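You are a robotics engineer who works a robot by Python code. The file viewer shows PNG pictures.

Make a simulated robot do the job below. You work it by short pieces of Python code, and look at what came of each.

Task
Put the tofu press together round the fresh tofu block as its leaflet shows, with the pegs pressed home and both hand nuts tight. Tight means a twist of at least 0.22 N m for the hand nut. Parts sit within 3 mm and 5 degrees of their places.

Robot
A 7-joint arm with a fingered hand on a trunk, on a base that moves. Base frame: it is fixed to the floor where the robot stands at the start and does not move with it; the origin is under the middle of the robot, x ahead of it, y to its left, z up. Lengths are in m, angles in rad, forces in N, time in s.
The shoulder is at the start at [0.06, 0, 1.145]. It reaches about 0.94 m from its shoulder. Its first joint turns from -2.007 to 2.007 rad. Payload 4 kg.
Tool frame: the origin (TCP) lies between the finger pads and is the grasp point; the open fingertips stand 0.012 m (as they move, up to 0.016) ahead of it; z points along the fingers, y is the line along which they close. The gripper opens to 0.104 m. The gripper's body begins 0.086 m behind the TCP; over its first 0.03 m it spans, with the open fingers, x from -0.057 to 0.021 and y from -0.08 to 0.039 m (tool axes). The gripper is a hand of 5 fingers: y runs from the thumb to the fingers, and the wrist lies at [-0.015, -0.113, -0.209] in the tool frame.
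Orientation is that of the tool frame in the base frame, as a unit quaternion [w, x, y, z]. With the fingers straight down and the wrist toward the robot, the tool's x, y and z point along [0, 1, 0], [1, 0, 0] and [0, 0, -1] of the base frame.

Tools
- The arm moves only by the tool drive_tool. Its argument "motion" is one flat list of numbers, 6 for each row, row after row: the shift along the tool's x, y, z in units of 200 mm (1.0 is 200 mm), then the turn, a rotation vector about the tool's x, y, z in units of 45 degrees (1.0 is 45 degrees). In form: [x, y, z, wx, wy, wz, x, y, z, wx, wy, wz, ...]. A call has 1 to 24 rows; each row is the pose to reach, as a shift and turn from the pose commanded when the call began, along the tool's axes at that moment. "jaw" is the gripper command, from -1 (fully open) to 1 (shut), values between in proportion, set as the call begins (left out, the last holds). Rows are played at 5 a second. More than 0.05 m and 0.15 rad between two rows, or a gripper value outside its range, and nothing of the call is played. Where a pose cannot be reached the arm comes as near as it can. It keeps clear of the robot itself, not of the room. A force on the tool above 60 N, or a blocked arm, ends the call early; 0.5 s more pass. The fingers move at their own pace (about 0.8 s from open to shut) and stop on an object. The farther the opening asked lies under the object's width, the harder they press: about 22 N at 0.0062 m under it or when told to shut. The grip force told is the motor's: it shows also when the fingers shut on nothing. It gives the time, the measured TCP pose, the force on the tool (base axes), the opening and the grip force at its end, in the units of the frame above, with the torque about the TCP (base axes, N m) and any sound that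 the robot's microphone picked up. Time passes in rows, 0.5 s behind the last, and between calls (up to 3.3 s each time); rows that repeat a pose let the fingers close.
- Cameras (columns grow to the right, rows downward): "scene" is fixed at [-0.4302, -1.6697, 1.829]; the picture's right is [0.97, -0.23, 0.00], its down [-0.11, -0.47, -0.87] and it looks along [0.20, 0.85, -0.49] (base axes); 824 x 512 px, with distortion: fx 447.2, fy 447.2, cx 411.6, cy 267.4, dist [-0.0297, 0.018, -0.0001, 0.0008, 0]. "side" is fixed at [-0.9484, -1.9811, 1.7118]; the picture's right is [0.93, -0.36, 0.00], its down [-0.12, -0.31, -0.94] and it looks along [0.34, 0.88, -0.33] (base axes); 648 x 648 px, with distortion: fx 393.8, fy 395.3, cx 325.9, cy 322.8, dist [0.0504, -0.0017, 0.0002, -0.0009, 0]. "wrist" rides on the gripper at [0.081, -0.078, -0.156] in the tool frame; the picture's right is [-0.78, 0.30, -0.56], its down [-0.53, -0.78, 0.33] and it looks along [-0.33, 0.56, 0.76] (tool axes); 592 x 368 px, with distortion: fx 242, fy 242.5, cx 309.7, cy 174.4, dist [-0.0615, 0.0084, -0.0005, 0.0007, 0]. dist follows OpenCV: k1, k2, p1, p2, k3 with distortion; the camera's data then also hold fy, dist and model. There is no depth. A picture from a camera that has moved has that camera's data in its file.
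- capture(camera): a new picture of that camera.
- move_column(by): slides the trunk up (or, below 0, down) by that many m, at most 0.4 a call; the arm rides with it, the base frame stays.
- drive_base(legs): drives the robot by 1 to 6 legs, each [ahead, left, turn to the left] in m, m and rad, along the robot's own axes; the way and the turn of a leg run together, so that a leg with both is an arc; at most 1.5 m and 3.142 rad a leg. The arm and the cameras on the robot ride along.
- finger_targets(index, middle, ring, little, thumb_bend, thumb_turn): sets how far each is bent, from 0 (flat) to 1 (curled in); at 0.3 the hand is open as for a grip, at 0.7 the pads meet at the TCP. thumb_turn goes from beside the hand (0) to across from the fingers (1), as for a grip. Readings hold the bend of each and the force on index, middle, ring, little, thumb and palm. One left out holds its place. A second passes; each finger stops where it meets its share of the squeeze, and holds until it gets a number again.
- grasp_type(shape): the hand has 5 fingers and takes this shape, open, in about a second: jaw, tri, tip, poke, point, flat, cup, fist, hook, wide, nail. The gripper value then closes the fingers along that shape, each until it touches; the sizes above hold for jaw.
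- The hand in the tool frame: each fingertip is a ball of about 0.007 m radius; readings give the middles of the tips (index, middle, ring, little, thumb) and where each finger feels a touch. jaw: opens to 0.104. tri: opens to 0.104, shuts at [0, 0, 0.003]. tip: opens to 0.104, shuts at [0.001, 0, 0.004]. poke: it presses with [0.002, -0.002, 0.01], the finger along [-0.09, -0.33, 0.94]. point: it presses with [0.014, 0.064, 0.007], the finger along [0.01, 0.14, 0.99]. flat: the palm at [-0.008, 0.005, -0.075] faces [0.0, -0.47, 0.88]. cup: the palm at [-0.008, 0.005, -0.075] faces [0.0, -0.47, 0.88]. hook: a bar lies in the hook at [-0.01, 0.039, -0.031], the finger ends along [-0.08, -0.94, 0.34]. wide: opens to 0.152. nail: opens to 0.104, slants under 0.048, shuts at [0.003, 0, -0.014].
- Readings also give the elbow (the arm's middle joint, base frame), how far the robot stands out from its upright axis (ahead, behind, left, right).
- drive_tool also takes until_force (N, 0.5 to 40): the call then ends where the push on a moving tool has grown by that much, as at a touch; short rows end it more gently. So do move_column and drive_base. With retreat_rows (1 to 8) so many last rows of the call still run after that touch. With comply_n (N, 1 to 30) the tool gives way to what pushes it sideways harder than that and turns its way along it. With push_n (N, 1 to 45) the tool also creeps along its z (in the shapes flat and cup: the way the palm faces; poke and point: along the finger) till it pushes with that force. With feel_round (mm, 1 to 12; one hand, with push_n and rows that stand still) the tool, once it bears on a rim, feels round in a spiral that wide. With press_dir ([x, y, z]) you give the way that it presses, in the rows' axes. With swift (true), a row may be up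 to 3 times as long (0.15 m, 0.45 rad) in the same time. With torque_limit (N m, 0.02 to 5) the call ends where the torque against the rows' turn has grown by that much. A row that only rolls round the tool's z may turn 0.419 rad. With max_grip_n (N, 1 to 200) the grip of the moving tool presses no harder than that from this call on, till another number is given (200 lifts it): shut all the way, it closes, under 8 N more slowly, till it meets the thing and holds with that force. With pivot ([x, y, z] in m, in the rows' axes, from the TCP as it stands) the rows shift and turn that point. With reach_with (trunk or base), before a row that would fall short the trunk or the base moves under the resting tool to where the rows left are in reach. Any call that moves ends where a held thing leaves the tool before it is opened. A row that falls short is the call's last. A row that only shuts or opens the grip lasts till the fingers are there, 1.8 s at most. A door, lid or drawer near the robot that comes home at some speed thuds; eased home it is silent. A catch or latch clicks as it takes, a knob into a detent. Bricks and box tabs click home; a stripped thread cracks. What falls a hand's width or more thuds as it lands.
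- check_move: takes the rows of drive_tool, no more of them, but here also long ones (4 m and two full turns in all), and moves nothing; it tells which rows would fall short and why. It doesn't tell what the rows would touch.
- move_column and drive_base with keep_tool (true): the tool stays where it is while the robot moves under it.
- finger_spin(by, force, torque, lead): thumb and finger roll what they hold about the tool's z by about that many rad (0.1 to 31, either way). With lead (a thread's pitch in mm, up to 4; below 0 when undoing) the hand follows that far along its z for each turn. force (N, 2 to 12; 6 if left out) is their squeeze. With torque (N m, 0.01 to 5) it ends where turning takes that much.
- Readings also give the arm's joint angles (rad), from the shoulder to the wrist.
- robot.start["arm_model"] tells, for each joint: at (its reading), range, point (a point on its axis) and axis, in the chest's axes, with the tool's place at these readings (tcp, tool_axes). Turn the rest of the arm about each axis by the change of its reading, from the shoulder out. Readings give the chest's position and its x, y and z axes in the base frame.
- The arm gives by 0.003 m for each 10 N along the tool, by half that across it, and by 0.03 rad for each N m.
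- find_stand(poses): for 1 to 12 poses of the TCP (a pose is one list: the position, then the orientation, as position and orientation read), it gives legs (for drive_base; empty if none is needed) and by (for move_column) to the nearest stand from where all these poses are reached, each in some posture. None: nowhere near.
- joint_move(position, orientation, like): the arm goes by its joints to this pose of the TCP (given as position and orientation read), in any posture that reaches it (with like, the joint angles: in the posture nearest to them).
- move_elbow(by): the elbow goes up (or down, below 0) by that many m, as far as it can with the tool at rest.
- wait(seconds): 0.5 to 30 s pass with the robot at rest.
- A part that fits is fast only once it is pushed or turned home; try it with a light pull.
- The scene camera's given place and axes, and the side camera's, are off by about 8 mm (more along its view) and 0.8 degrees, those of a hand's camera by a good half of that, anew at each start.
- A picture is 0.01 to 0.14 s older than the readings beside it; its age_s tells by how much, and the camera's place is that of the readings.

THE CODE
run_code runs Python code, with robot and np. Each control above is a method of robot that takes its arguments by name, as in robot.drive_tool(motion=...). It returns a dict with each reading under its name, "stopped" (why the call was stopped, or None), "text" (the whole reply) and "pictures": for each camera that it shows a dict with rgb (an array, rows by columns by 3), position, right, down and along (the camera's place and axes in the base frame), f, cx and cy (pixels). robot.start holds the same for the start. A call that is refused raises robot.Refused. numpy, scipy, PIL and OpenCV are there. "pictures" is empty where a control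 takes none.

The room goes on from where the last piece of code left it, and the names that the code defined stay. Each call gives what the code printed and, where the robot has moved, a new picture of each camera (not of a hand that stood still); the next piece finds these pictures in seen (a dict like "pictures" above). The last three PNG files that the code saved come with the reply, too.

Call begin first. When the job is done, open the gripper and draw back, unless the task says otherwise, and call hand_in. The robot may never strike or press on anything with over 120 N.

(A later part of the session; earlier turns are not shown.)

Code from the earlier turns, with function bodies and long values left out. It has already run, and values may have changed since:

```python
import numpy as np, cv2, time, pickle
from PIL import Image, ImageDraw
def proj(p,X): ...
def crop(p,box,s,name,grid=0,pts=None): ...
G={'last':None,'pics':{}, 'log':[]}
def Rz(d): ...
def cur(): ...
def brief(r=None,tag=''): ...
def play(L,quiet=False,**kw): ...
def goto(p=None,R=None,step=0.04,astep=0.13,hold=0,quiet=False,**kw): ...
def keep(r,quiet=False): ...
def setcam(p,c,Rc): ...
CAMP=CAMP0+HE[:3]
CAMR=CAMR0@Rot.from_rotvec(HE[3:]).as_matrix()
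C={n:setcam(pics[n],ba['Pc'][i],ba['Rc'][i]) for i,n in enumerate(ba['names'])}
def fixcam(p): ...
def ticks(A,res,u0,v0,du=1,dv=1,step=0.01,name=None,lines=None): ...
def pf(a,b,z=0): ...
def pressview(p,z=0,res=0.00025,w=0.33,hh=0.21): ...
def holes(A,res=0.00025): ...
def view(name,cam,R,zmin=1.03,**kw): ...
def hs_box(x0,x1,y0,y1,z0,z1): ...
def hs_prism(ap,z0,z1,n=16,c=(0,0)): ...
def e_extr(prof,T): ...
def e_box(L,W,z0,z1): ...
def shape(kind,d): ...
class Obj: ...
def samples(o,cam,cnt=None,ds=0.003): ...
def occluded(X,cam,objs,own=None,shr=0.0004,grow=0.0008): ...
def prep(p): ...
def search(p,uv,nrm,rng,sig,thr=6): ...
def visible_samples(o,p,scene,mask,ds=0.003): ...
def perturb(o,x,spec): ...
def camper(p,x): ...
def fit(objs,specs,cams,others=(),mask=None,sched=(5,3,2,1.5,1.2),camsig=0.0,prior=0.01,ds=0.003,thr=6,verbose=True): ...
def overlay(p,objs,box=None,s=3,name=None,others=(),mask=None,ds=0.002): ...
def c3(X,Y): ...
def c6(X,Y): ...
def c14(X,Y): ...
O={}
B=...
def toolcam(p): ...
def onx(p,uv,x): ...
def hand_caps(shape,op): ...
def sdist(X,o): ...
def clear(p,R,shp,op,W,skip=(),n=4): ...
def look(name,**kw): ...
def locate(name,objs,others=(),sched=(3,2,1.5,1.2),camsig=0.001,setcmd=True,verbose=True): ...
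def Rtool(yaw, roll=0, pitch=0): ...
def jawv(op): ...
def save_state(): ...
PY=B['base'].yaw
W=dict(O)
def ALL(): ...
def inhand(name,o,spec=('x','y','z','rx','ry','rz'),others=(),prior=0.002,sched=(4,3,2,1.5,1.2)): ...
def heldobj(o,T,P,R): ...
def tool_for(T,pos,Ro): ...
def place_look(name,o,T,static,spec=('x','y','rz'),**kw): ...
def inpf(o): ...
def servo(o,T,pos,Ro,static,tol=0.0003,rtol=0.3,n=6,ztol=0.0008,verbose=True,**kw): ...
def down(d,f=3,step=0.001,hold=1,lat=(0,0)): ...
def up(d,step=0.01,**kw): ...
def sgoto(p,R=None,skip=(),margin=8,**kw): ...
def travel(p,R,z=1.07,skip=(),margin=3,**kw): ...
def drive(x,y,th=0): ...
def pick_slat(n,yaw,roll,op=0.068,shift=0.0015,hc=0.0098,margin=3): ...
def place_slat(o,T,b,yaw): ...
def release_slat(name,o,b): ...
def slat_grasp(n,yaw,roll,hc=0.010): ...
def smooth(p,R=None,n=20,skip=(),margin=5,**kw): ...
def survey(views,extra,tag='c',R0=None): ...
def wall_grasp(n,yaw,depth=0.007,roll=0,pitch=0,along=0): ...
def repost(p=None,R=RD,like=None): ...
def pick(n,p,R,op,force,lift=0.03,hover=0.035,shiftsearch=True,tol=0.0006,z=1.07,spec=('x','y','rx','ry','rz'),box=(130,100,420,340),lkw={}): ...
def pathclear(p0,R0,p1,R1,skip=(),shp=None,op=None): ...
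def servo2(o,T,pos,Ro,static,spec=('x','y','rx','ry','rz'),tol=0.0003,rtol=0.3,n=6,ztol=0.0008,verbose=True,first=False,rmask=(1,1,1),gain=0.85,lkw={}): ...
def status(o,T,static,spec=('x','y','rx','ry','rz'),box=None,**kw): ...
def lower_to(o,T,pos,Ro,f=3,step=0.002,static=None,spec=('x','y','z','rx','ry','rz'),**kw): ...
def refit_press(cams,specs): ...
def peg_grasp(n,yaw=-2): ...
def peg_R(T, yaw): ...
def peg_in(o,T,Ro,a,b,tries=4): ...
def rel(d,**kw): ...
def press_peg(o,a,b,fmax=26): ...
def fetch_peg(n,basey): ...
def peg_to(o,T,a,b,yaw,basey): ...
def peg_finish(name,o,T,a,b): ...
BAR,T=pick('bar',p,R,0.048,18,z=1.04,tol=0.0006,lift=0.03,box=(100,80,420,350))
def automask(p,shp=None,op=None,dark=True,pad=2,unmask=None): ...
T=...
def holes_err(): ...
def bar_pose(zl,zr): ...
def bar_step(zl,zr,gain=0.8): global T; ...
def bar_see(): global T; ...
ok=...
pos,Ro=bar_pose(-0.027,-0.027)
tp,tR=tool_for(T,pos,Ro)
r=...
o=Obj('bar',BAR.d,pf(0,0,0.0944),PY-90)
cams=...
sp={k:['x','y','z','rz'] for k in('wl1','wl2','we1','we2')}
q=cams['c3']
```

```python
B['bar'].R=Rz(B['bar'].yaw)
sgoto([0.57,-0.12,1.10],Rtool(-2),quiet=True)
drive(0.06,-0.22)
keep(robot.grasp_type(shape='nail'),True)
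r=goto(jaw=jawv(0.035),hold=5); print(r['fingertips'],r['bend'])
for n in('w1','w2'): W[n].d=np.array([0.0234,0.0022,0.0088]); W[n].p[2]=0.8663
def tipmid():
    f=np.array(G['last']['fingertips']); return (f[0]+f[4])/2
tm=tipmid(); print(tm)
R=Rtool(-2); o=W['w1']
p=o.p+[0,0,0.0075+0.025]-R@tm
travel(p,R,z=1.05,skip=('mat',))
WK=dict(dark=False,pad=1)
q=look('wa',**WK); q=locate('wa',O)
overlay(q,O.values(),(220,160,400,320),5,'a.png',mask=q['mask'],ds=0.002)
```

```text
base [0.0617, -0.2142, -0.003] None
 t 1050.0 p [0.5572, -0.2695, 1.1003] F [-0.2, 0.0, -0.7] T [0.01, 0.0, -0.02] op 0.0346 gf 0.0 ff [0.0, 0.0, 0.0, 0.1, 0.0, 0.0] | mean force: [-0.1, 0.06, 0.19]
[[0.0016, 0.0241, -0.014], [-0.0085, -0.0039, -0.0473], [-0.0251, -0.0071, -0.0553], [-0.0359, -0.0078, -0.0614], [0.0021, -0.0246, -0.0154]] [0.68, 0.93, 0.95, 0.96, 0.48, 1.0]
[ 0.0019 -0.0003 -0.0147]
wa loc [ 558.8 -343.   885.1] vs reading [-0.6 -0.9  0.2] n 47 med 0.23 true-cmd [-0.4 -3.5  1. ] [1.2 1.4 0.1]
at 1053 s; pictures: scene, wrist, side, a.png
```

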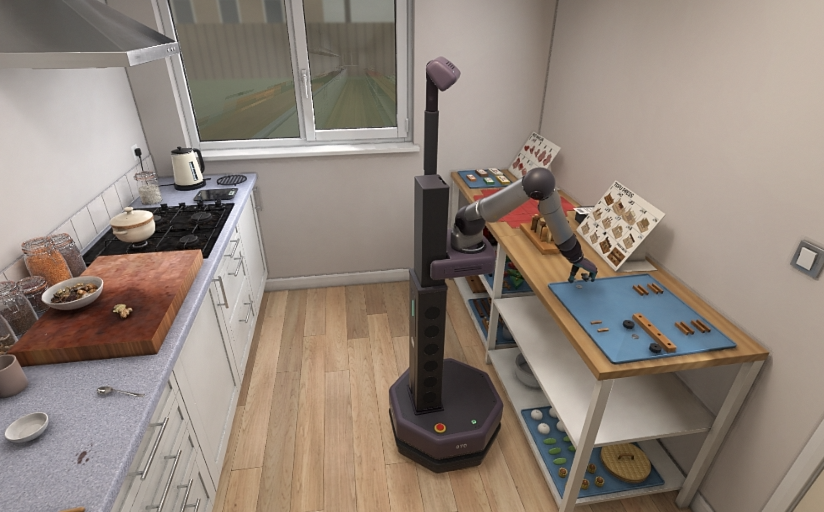

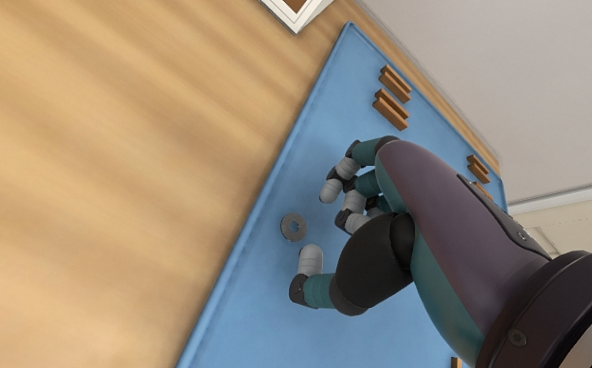

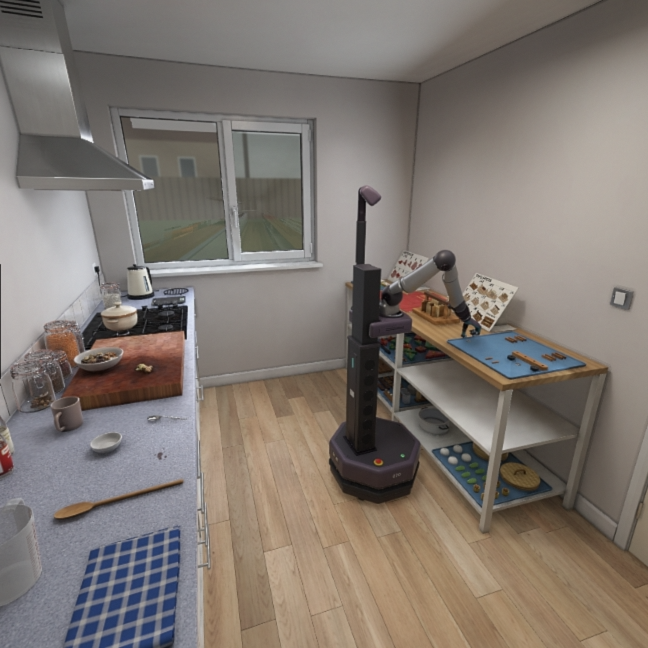

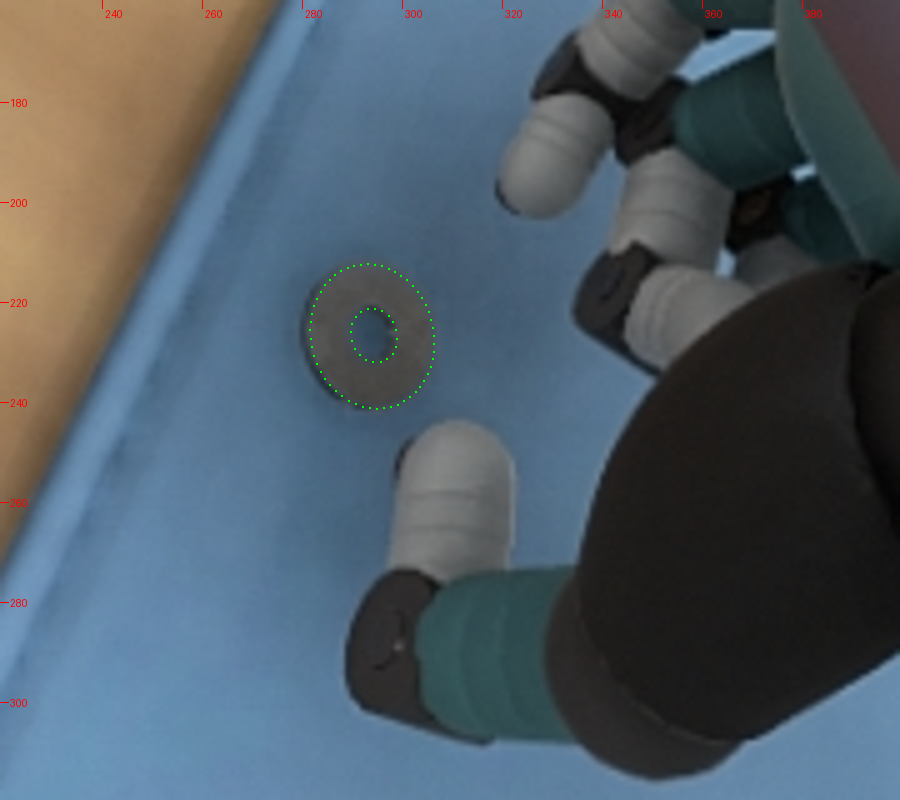

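```python
def pick_washer(n,R):
    o=W[n]; tm=tipmid()
    p=o.p+[0,0,0.0075+0.005]-R@tm
    goto(p,R,step=0.006,hold=1,quiet=True,until_force=3)
    Tn=(R.T@(o.p-p),R.T@o.R)
    servo(None,Tn,o.p,o.R,O,tol=0.0006,rtol=0.6,n=4,ztol=0.001,**WK)
    r=down(0.009,f=3,step=0.001)
    q=look('wb',**WK); q=locate('wb',O); print('washer in tool',q['R'].T@(o.p-q['P'])*1000,'tips',tipmid()*1000)
    p0,R0=cur()
    r=play([(p0,R0)]*7,jaw=1,max_grip_n=5,push_n=3); print(r['fingertips'])
    q=look('wc',**WK)
    p0,R0=cur(); r=play([(p0+[0,0,0.008*k],R0) for k in(1,2,3,4,4)]); print(r['fingertips'])
    q=look('wd',**WK)
    Image.fromarray(np.hstack([np.array(crop(C[k],(270,170,370,290),5,None,grid=20)) for k in('wb','wc','wd')])).save('a.png')
pick_washer('w1',R)
```

```text
servo 0 v210 err mm [-0.93  1.12 -0.68] deg [0.05 0.07 0.1 ] F [-0.1, -0.8, -0.8]
  servo 3 v213 err mm [ 0.52  0.   -0.61] deg [-0.02 -0.24  0.13] F [-0.5, -0.3, 0.1]
 t 1059.5 p [0.5608, -0.3378, 0.8596] F [0.8, -0.3, 1.3] T [0.0, 0.01, 0.03] op 0.0356 gf 0.0 ff [1.3, 0.0, 0.0, 0.0, 0.1, 0.0] | touch: [[0.0044, 0.0207, -0.0069], -, -, -, -] ; stopped in row 8: the force on the tool changed by as much as was asked; the commanded pose now lies on the row's line, as far along as the tool got
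wb loc [ 559.6 -339.7  859.2] vs reading [-0.5 -1.   0.2] n 49 med 0.21 
washer in tool [ 2.0688 -0.6628 -7.1467] tips [  2.15  -0.05 -14.5 ]
 t 1062.5 p [0.559, -0.3359, 0.8591] F [-0.8, 1.1, 3.9] T [0.04, -0.01, -0.04] op 0.0183 gf 5.0 ff [6.9, 0.0, 0.0, 0.0, 6.2, 0.1] | mean force: [-0.12, 0.13, 2.8] ; touch: [[0.004, 0.0086, -0.0071], -, -, -, [0.0, -0.0161, -0.0076]]
[[0.004, 0.0117, -0.014], [-0.009, -0.0032, -0.0571], [-0.0247, -0.005, -0.0639], [-0.038, -0.0055, -0.0689], [0.0025, -0.0216, -0.0146]]
 t 1064.0 p [0.5609, -0.3377, 0.8904] F [-0.3, -0.5, 0.3] T [-0.04, 0.02, -0.01] op 0.0163 gf 3.6 ff [4.1, 0.1, 0.0, 0.0, 4.4, 0.1] | touch: [[0.0002, 0.0073, -0.0075], -, -, -, [0.0013, -0.0149, -0.0075]]
[[0.0046, 0.0121, -0.0133], [-0.0088, -0.0036, -0.0551], [-0.0255, -0.0066, -0.0639], [-0.0362, -0.0056, -0.0677], [0.0014, -0.0207, -0.0144]]
at 1064 s; pictures: scene, wrist, side, a.png
```

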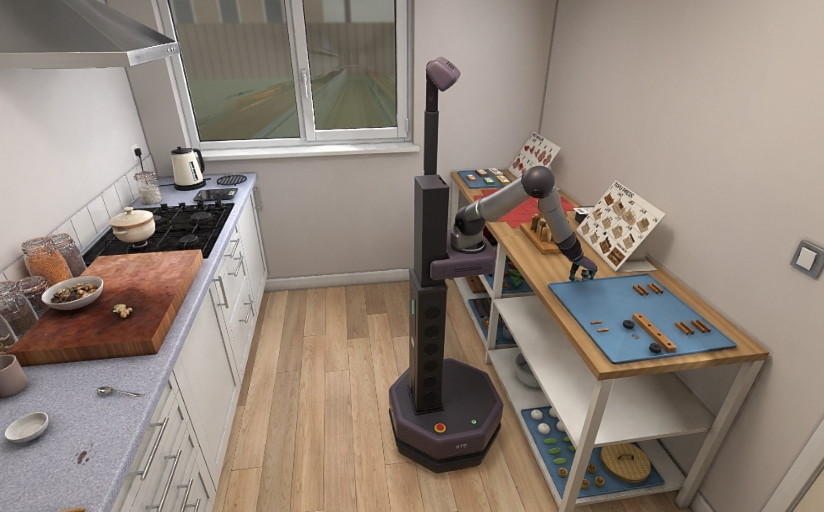

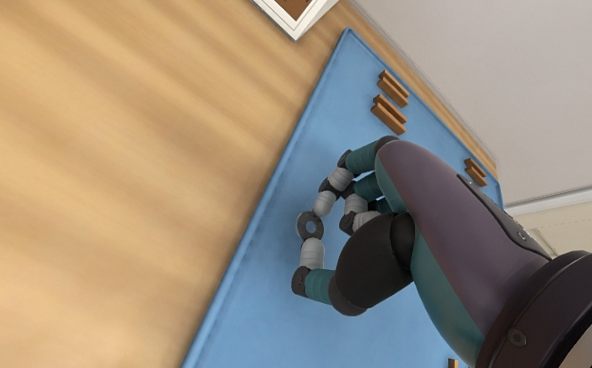

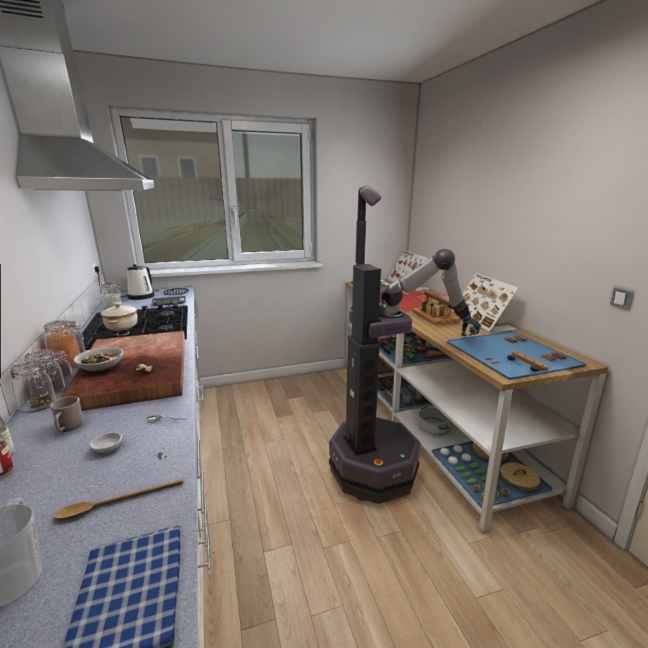

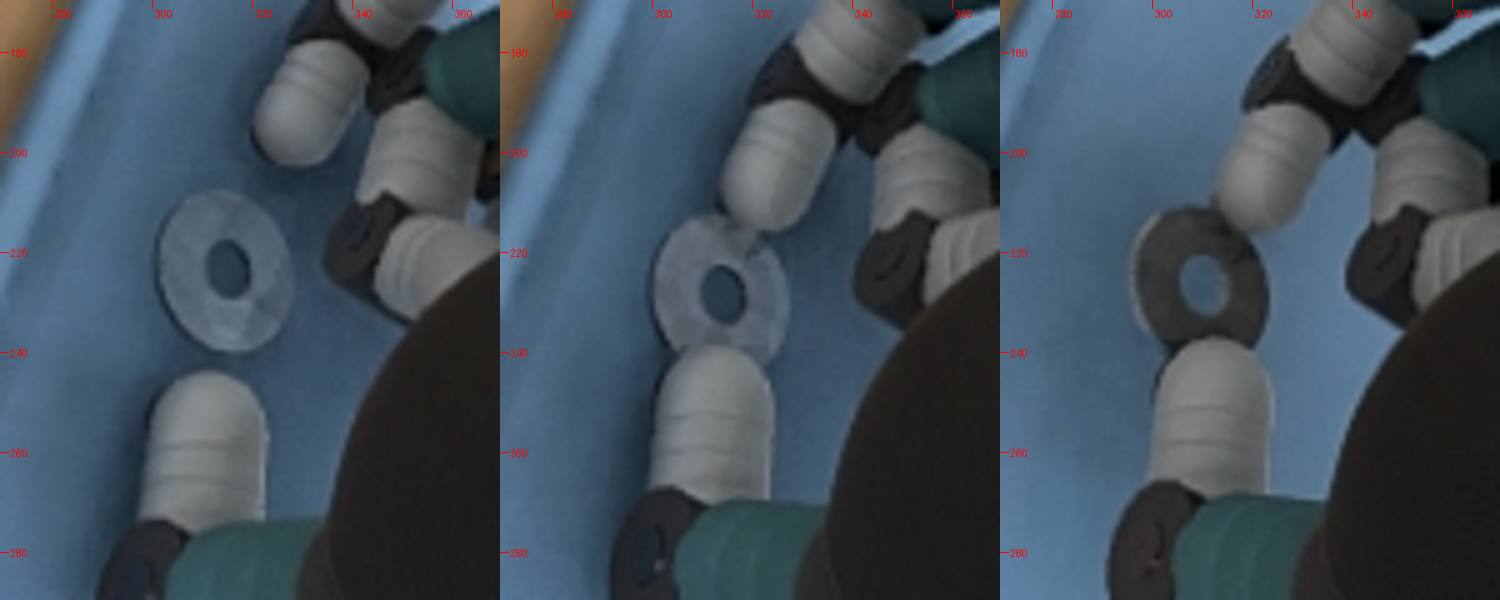

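```python
def tipmask(p,rad=0.0078):
    m=automask(p,dark=False,pad=1); tc=setcam(p,CAMP,CAMR); f=np.array(p['fingertips'])
    m[195:260,285:335]=255
    for k,dirv in((0,np.array([0.1,1,-0.25])),(4,np.array([0,-1,0]))):
        for s in np.arange(0,0.03,0.002):
            c=f[k]+dirv*s; z=((c-CAMP)@CAMR)[2]; uv=proj(tc,c)[0]; cv2.circle(m,(int(round(uv[0])),int(round(uv[1]))),int(round(242*rad/z))+1,0,-1)
    return m
def see_washer(o,T,static,spec=('x','y','rx','ry'),name=None):
    G['k']+=1; nm='v%d'%G['k']; p=look(nm,**WK); G['vn']=nm
    if static: p=locate(nm,static,verbose=False)
    p['mask']=tipmask(p); held=heldobj(o,T,p['P'],p['R'])
    if spec: fit({'h':held},{'h':list(spec)},{nm:p},sched=(4,2.5,1.5,1.2),prior=0.003,ds=0.0012,verbose=False,thr=4)
    T2=(p['R'].T@(held.p-p['P']),p['R'].T@held.R); G['heldnow']=held
    print('  T',np.round(T2[0]*1000,2),'axis',np.round(T2[1][:,2],3),'ff',G['last']['finger forces'])
    if name: overlay(p,[held],(280,190,345,260),8,name,mask=p['mask'],ds=0.0012)
    return T2
del O['w1']; WA=W.pop('w1'); WA.d=np.array([0.0236,0.0025,0.0088])
T=(np.array([0.004,-0.004,-0.0065]),R.T@np.eye(3))
for i in range(3):
    T=see_washer(WA,T,None,name='a.png'); r=keep(robot.wait(seconds=2),True)
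brief()
```

```text
T [ 5.04 -4.6  -6.5 ] axis [-0.016  0.018 -1.   ] ff [4.1, 0.1, 0.0, 0.0, 4.4, 0.1]
  T [ 4.76 -4.84 -6.5 ] axis [ 0.011  0.006 -1.   ] ff [4.0, 0.1, 0.0, 0.0, 4.0, 0.0]
  T [ 4.71 -4.81 -6.5 ] axis [ 0.027  0.001 -1.   ] ff [4.1, 0.0, 0.1, 0.0, 4.0, 0.0]
 t 1070.0 p [0.5609, -0.3377, 0.8904] F [-0.8, -0.3, -0.4] T [-0.01, 0.0, 0.0] op 0.0172 gf 2.7 ff [4.1, 0.1, 0.1, 0.0, 3.9, 0.0] | mean force: [0.05, 0.11, -0.09] ; touch: [[-0.0011, 0.0079, -0.008], -, -, -, [0.0007, -0.0167, -0.0069]]
at 1070 s; pictures: scene, wrist, side, a.png
```

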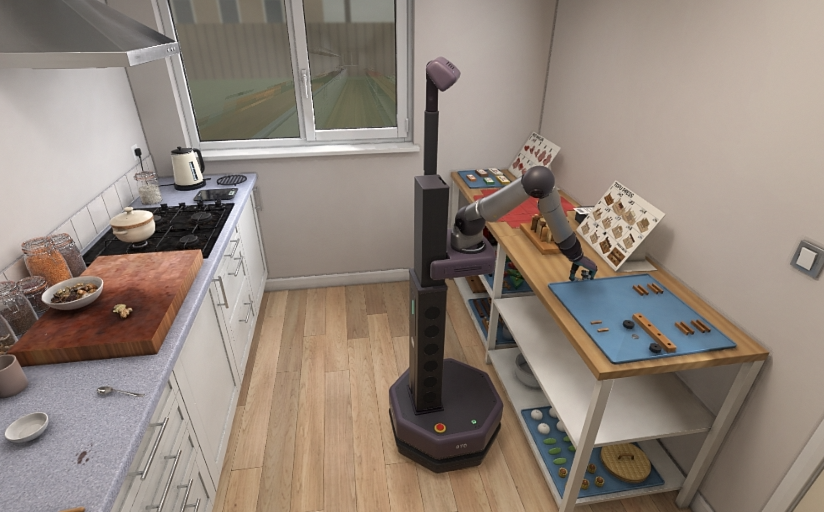

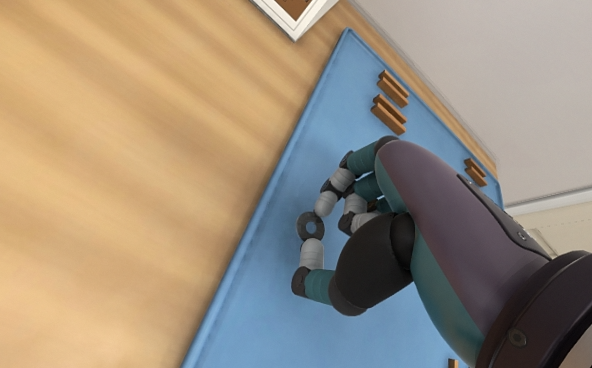

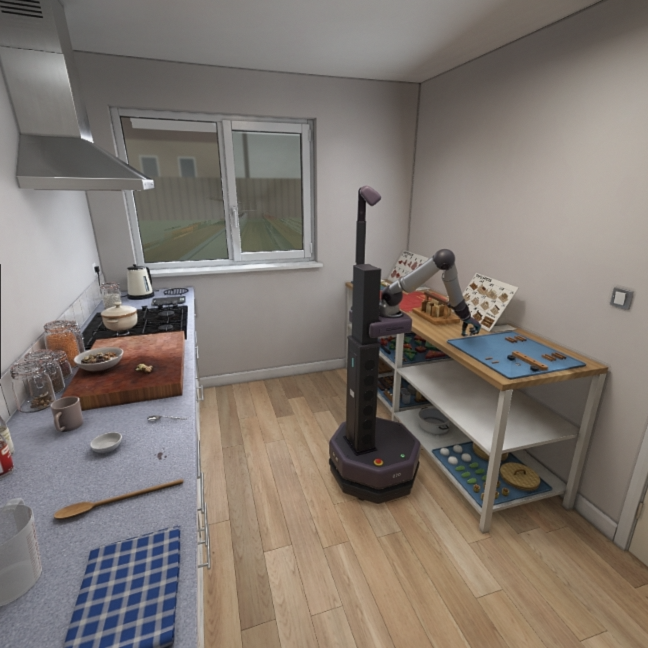

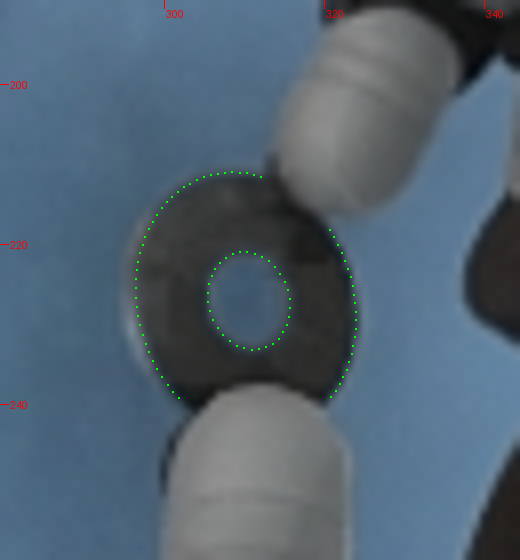

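```python
import inspect
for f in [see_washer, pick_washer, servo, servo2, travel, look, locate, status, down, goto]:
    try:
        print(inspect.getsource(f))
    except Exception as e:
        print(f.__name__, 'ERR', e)
print(G.keys()); print(cur()); print(T)
```

```text
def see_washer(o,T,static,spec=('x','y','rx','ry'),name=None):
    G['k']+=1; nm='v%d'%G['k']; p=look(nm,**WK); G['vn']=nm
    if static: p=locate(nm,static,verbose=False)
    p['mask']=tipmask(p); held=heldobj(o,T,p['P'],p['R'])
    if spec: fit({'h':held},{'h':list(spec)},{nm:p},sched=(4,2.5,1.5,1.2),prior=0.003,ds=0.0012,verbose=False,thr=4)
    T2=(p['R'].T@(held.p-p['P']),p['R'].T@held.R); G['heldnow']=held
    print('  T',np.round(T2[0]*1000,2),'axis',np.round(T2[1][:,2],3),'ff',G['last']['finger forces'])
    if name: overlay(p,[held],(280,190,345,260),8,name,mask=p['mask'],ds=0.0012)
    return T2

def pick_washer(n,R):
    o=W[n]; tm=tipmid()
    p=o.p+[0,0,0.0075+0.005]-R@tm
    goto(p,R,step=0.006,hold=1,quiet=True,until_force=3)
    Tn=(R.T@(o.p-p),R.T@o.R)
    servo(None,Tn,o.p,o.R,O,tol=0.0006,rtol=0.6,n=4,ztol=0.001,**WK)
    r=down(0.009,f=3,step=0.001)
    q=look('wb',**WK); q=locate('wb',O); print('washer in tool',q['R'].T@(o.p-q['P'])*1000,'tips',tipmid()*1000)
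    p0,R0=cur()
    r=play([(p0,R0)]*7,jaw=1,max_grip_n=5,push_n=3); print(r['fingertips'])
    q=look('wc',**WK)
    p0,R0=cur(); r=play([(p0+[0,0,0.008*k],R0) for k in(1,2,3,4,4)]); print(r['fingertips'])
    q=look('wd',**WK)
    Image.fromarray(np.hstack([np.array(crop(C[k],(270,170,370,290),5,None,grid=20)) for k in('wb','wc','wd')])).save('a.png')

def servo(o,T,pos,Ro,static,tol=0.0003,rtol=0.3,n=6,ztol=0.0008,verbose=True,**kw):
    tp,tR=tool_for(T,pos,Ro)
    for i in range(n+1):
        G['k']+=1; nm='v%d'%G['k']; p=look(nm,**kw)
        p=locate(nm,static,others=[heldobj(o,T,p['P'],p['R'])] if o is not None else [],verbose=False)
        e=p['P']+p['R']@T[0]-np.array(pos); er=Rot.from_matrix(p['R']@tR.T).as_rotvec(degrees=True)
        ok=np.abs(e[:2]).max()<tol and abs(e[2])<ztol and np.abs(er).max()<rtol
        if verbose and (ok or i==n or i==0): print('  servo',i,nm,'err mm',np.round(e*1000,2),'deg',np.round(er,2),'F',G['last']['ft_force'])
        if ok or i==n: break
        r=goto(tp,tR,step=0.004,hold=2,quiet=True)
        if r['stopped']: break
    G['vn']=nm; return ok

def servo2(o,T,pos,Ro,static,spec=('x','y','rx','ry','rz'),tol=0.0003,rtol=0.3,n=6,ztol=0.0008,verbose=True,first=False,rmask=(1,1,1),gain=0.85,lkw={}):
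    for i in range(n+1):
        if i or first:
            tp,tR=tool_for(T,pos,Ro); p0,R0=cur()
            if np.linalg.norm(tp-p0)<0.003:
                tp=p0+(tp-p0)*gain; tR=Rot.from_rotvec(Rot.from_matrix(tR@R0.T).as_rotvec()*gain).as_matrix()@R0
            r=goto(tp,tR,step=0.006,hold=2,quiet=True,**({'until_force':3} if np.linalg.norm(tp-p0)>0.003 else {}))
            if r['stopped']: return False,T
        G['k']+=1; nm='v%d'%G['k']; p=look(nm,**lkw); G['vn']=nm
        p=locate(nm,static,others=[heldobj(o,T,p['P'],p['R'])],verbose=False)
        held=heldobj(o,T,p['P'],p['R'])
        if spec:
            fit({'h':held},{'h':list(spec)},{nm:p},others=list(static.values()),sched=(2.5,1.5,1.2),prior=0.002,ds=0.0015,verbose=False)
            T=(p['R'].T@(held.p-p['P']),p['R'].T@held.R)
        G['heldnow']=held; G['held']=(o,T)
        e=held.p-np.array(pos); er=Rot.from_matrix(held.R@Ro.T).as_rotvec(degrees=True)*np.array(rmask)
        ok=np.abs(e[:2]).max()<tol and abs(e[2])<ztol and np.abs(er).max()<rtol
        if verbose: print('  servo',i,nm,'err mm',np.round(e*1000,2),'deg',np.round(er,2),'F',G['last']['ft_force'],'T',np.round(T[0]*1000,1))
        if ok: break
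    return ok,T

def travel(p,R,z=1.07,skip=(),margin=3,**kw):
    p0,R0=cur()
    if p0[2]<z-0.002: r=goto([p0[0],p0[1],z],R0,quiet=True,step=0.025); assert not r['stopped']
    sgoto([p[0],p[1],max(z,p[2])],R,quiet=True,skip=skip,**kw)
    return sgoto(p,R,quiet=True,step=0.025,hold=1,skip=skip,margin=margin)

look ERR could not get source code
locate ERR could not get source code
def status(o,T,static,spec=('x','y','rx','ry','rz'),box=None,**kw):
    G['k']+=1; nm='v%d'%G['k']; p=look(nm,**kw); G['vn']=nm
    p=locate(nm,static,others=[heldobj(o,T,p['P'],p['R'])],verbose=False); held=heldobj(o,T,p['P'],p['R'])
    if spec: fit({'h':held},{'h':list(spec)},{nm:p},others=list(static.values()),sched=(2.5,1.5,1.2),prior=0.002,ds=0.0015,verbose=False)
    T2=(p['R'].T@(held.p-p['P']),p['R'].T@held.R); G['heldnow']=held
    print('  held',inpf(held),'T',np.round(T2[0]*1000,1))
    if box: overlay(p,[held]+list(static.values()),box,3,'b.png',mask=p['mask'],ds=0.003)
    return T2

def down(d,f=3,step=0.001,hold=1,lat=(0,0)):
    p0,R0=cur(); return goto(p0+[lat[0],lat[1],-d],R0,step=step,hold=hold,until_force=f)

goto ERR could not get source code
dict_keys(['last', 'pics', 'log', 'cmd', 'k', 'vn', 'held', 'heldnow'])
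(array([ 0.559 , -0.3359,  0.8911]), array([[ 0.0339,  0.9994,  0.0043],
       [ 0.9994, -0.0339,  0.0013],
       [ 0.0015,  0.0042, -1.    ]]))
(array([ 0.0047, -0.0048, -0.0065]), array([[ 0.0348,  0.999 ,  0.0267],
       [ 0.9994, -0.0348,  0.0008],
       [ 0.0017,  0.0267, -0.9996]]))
at 1070 s; pictures: none, as the robot has not moved
```

```python
import glob,os
fs=sorted(glob.glob('lib*.py'),key=os.path.getmtime); print([(f,os.path.getsize(f)) for f in fs])
import re
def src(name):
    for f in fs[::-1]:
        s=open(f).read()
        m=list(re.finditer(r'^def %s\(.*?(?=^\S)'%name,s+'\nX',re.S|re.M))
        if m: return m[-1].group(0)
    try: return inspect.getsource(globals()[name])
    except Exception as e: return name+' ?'
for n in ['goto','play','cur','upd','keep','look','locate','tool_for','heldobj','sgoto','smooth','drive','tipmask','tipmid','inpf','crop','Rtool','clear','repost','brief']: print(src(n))
```

```text
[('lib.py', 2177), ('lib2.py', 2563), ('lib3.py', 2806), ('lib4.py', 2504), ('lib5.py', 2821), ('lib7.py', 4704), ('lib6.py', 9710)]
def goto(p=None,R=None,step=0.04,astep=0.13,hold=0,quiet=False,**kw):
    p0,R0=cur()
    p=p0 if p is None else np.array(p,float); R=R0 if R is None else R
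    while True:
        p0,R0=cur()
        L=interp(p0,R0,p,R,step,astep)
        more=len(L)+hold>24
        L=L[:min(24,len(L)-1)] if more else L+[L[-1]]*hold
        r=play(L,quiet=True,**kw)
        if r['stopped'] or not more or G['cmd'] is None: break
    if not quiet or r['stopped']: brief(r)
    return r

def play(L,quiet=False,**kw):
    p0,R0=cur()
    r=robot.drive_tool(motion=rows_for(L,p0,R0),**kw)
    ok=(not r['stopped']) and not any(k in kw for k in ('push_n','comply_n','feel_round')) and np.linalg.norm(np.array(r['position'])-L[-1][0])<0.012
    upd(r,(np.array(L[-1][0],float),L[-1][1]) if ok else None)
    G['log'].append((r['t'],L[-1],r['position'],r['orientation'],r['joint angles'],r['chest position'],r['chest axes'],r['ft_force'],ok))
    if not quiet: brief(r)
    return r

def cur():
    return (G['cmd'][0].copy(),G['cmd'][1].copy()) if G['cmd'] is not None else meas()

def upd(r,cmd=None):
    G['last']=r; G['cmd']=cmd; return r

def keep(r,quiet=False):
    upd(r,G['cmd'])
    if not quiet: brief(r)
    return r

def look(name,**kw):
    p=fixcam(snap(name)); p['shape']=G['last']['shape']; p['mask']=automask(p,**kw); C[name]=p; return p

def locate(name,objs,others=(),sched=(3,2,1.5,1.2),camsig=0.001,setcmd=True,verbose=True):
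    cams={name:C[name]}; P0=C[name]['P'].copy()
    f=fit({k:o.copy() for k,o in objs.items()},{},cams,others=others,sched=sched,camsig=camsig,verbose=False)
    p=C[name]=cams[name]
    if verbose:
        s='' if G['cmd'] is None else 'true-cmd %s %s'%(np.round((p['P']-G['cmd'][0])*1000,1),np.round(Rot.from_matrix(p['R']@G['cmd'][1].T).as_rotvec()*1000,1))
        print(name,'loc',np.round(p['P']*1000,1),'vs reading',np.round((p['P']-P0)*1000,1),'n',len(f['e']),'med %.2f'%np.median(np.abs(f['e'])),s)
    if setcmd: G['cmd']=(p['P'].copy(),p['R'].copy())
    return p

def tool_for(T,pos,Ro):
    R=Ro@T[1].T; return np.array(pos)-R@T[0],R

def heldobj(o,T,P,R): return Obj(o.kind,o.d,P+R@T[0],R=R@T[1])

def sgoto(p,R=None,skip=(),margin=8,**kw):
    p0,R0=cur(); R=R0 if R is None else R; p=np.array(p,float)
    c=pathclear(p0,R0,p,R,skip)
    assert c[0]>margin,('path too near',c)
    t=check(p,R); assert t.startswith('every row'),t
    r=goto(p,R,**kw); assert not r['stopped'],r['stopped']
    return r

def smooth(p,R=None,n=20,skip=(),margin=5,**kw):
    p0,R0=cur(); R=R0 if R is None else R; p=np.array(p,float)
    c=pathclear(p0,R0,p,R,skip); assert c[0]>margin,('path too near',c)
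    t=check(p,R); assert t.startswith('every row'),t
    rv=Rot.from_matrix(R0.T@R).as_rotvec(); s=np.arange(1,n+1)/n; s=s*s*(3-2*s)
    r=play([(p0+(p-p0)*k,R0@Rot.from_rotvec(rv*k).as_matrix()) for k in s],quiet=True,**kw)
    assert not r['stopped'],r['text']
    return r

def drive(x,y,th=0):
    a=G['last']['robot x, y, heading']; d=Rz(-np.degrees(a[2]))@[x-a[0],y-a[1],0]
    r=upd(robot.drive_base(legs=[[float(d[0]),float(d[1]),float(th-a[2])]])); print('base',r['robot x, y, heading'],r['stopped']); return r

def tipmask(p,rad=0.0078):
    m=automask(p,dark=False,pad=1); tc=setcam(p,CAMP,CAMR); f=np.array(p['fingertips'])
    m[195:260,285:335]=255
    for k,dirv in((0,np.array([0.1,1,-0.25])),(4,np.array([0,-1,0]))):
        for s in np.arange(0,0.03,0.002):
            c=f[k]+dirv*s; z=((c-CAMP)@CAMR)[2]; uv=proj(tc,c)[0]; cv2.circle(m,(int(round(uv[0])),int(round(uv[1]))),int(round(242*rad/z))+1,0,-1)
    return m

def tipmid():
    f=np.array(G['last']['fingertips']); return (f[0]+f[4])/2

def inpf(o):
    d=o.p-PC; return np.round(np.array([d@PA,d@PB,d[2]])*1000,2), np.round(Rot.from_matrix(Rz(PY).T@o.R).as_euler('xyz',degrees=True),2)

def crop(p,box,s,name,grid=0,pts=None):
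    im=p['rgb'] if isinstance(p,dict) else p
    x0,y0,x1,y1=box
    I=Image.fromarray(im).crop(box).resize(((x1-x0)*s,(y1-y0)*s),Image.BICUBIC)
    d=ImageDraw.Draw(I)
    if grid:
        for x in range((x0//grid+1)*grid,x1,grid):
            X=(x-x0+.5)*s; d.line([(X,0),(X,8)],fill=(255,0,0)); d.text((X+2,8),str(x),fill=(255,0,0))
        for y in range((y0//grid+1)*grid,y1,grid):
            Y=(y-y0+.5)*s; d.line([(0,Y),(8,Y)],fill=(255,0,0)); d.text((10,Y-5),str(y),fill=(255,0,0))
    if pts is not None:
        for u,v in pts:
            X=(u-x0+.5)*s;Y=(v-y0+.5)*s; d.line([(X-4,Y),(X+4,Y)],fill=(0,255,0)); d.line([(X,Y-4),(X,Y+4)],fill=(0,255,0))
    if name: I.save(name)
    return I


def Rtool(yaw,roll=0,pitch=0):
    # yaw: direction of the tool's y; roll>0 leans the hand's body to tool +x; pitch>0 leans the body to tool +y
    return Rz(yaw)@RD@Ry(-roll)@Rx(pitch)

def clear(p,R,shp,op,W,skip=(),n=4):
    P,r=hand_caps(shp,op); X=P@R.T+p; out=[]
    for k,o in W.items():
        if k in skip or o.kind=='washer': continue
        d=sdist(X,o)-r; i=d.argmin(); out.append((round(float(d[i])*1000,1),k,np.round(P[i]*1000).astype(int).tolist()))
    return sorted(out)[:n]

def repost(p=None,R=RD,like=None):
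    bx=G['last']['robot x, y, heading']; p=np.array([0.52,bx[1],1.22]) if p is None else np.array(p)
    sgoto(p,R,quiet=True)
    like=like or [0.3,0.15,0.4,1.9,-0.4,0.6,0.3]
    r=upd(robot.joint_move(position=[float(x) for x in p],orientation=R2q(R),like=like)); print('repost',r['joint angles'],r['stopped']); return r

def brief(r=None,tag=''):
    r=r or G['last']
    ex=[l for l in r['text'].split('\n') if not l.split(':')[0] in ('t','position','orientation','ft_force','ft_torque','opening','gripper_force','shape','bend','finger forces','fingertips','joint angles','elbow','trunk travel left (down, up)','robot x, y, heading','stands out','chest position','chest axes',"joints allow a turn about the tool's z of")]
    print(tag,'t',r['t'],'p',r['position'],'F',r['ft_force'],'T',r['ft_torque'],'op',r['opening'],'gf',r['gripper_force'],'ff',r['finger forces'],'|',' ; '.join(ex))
at 1070 s; pictures: none, as the robot has not moved
```

```python
print(B['bar'],B['postL'],B['postR'],inpf(B['bar']),inpf(B['postL']),inpf(B['postR']),sep='\n')
print(G['last']['fingertips'],G['last']['finger forces'],G['last']['robot x, y, heading'])
G['held']=(WA,T)
p0,R0=cur()
r=smooth([p0[0],p0[1],1.085],R0,n=16,skip=('w1',),margin=2); brief(r)
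T=see_washer(WA,T,None,name='a.png')
```

```text
bar d=[269.5  29.7  17.7 114.8   9.6] p=[642.2  87.5 986.2] yaw=-93.30 tilt=0.00
post d=[ 23.7  94.4   7.9 128.8] p=[648.7 202.2 891.4] yaw=0.00 tilt=0.00
post d=[ 23.7  94.4   7.5 128.9] p=[634.3 -27.1 891.4] yaw=0.00 tilt=0.00
(array([ 0.61, -0.01, 94.71]), array([  0.  ,   0.  , -89.69]))
(array([ -0.1 , 114.92,  -0.04]), array([0.  , 0.  , 3.62]))
(array([   0.05, -114.84,   -0.04]), array([0.  , 0.  , 3.62]))
[[0.0036, 0.0116, -0.0143], [-0.0088, -0.0043, -0.054], [-0.025, -0.006, -0.0609], [-0.0362, -0.0077, -0.0679], [0.0014, -0.0207, -0.0144]] [4.1, 0.1, 0.1, 0.0, 3.9, 0.0] [0.0617, -0.2145, -0.003]
 t 1074.3 p [0.5611, -0.3364, 1.0855] F [-0.4, 0.5, -0.9] T [0.02, -0.01, -0.01] op 0.0172 gf 2.7 ff [4.0, 0.0, 0.0, 0.0, 3.8, 0.0] | touch: [[-0.0001, 0.0076, -0.0078], -, -, -, [0.0003, -0.0163, -0.0069]]
  T [ 4.95 -5.08 -6.5 ] axis [ 0.045 -0.009 -0.999] ff [4.0, 0.0, 0.0, 0.0, 3.8, 0.0]
at 1074 s; pictures: scene, wrist, side, a.png
```

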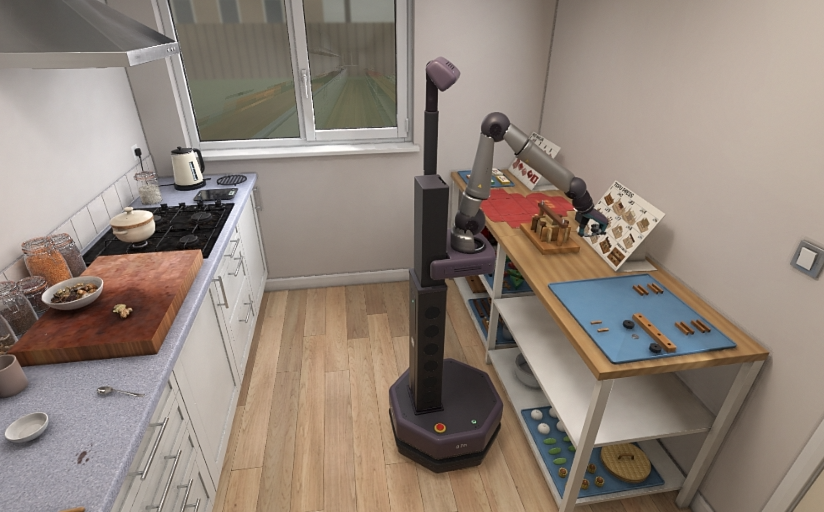

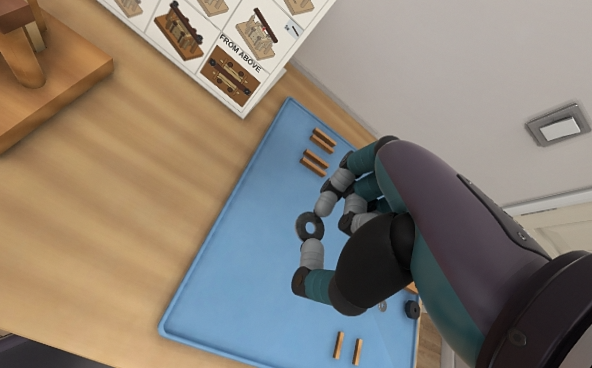

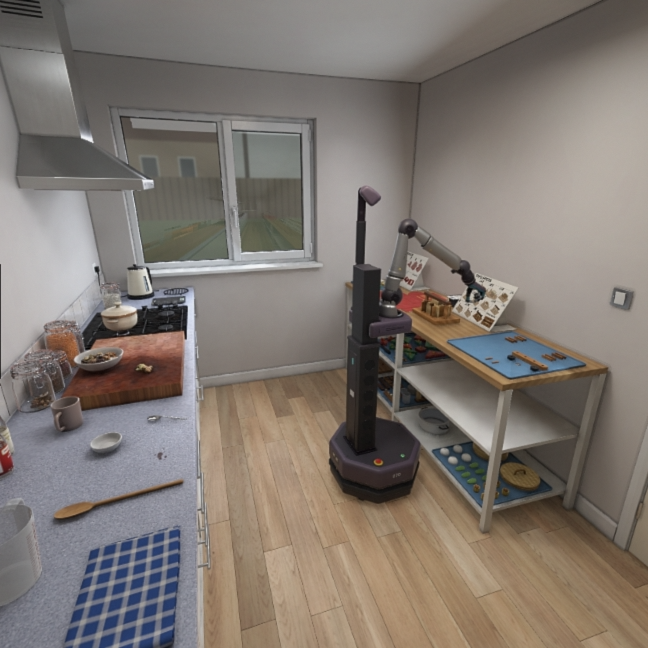

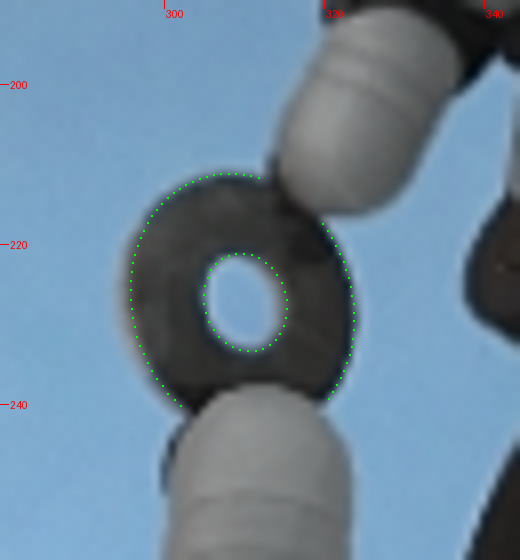

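```python
rodR=B['postR'].p+[0,0,0.129]; rodL=B['postL'].p+[0,0,0.129]
R=Rtool(-2)
tp=rodR+[0,0,0.022]-R@T[0]
r=smooth([tp[0],tp[1],1.085],R,n=22,skip=('w1',)); 
r=smooth(tp,R,n=8,skip=('w1',)); r=goto(hold=2); 
T=see_washer(WA,T,B,name='a.png')
print(inpf(G['heldnow']))
overlay(C[G['vn']],list(B.values())+[G['heldnow']],(200,120,420,340),4,'b.png',mask=C[G['vn']]['mask'])
```

```text
t 1082.5 p [0.6412, -0.0341, 1.0335] F [-0.4, -0.1, 0.1] T [-0.01, -0.03, -0.01] op 0.0172 gf 3.2 ff [3.9, 0.0, 0.0, 0.0, 4.0, 0.1] | mean force: [-0.02, -0.12, 0.1] ; touch: [[-0.0004, 0.0069, -0.0079], -, -, -, [0.0016, -0.0162, -0.0074]]
  T [ 4.9  -4.98 -6.5 ] axis [ 0.049 -0.004 -0.999] ff [3.9, 0.0, 0.0, 0.0, 4.0, 0.1]
(array([   0.92, -117.1 ,  148.18]), array([-2.85,  0.2 ,  3.7 ]))
at 1083 s; pictures: scene, wrist, side, a.png, b.png
```

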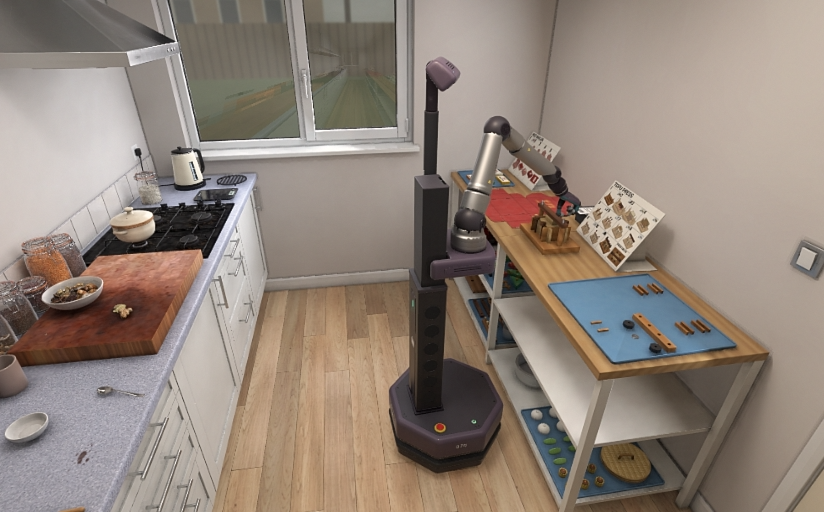

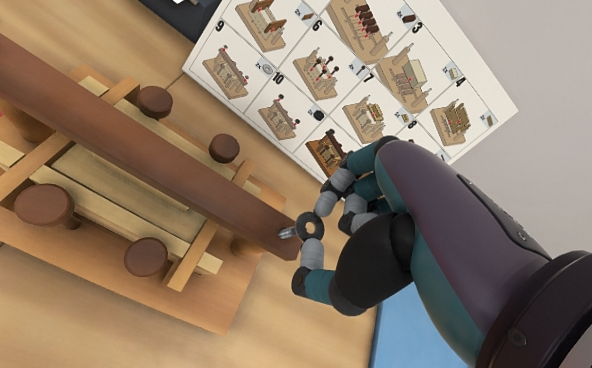

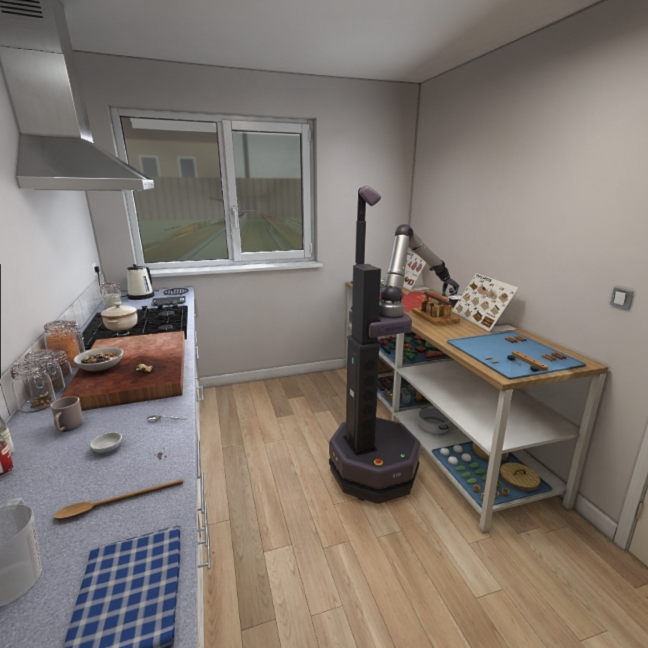

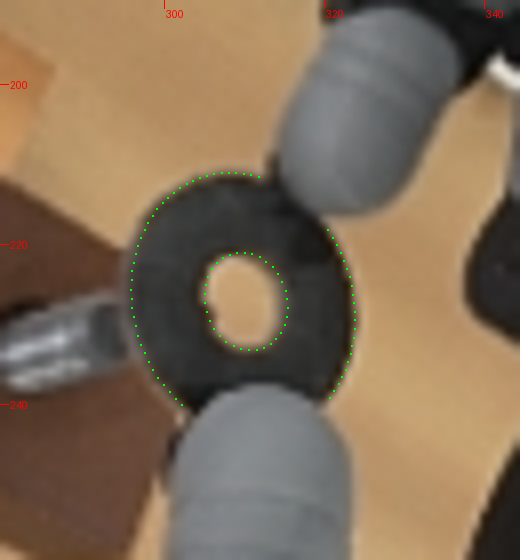

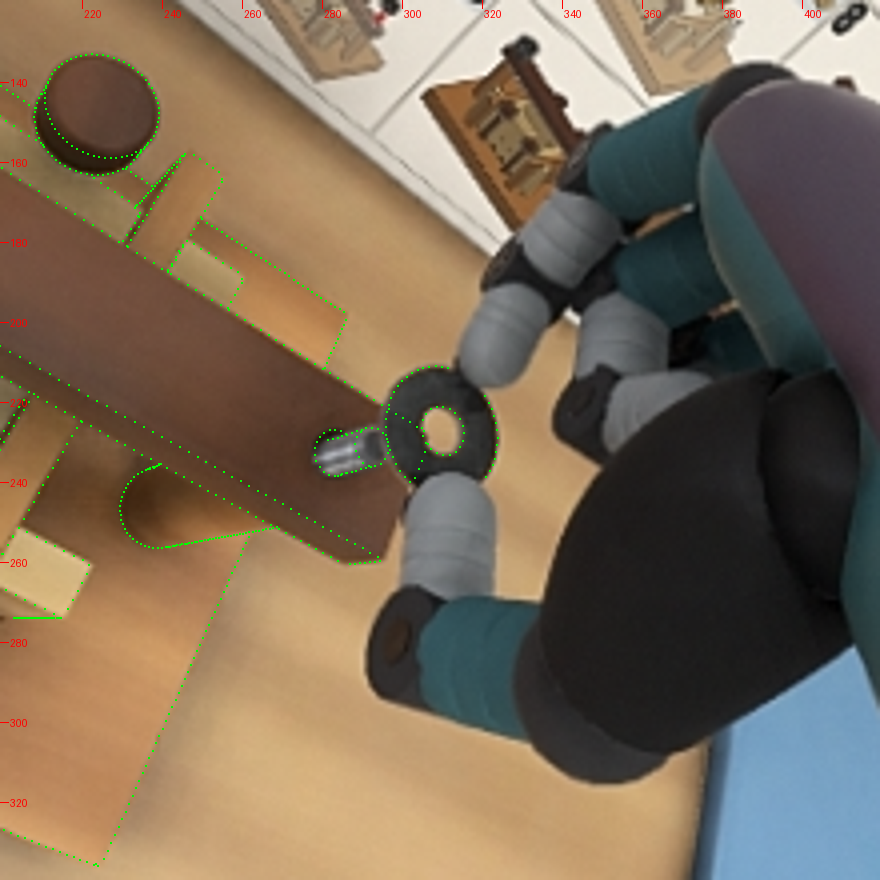

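```python
def wservo(o,T,pos,R,tol=0.0002,n=7,ztol=0.0006,gain=0.85,spec=('x','y','rx','ry')):
    for i in range(n):
        p0,R0=cur(); tp=np.array(pos)-R@T[0]; d=tp-p0
        big=np.linalg.norm(d)>0.003
        if not big: tp=p0+d*gain
        r=goto(tp,R,step=0.005,hold=2,quiet=True,**({'until_force':2.5} if big else {}))
        if r['stopped']: return False,T
        T=see_washer(o,T,B,spec=spec); e=G['heldnow'].p-pos
        print('   err',np.round(e*1000,2),'F',r.get('mean force'))
        if np.abs(e[:2]).max()<tol and abs(e[2])<ztol: return True,T
    return False,T
ok,T=wservo(WA,T,rodR+[0,0,0.0025],R)
p=C[G['vn']]
overlay(p,list(B.values())+[G['heldnow']],(270,195,345,260),10,'b.png',mask=p['mask'],ds=0.001)
crop(p,(270,195,345,260),10,'a.png',grid=10)
```

```text
T [ 4.88 -4.99 -6.5 ] axis [ 0.045  0.002 -0.999] ff [3.9, 0.0, 0.1, 0.0, 4.2, 0.0]
   err [ 0.17  0.01 -0.13] F [0.11, -0.17, 0.23]
at 1084 s; pictures: scene, wrist, side, b.png, a.png
```

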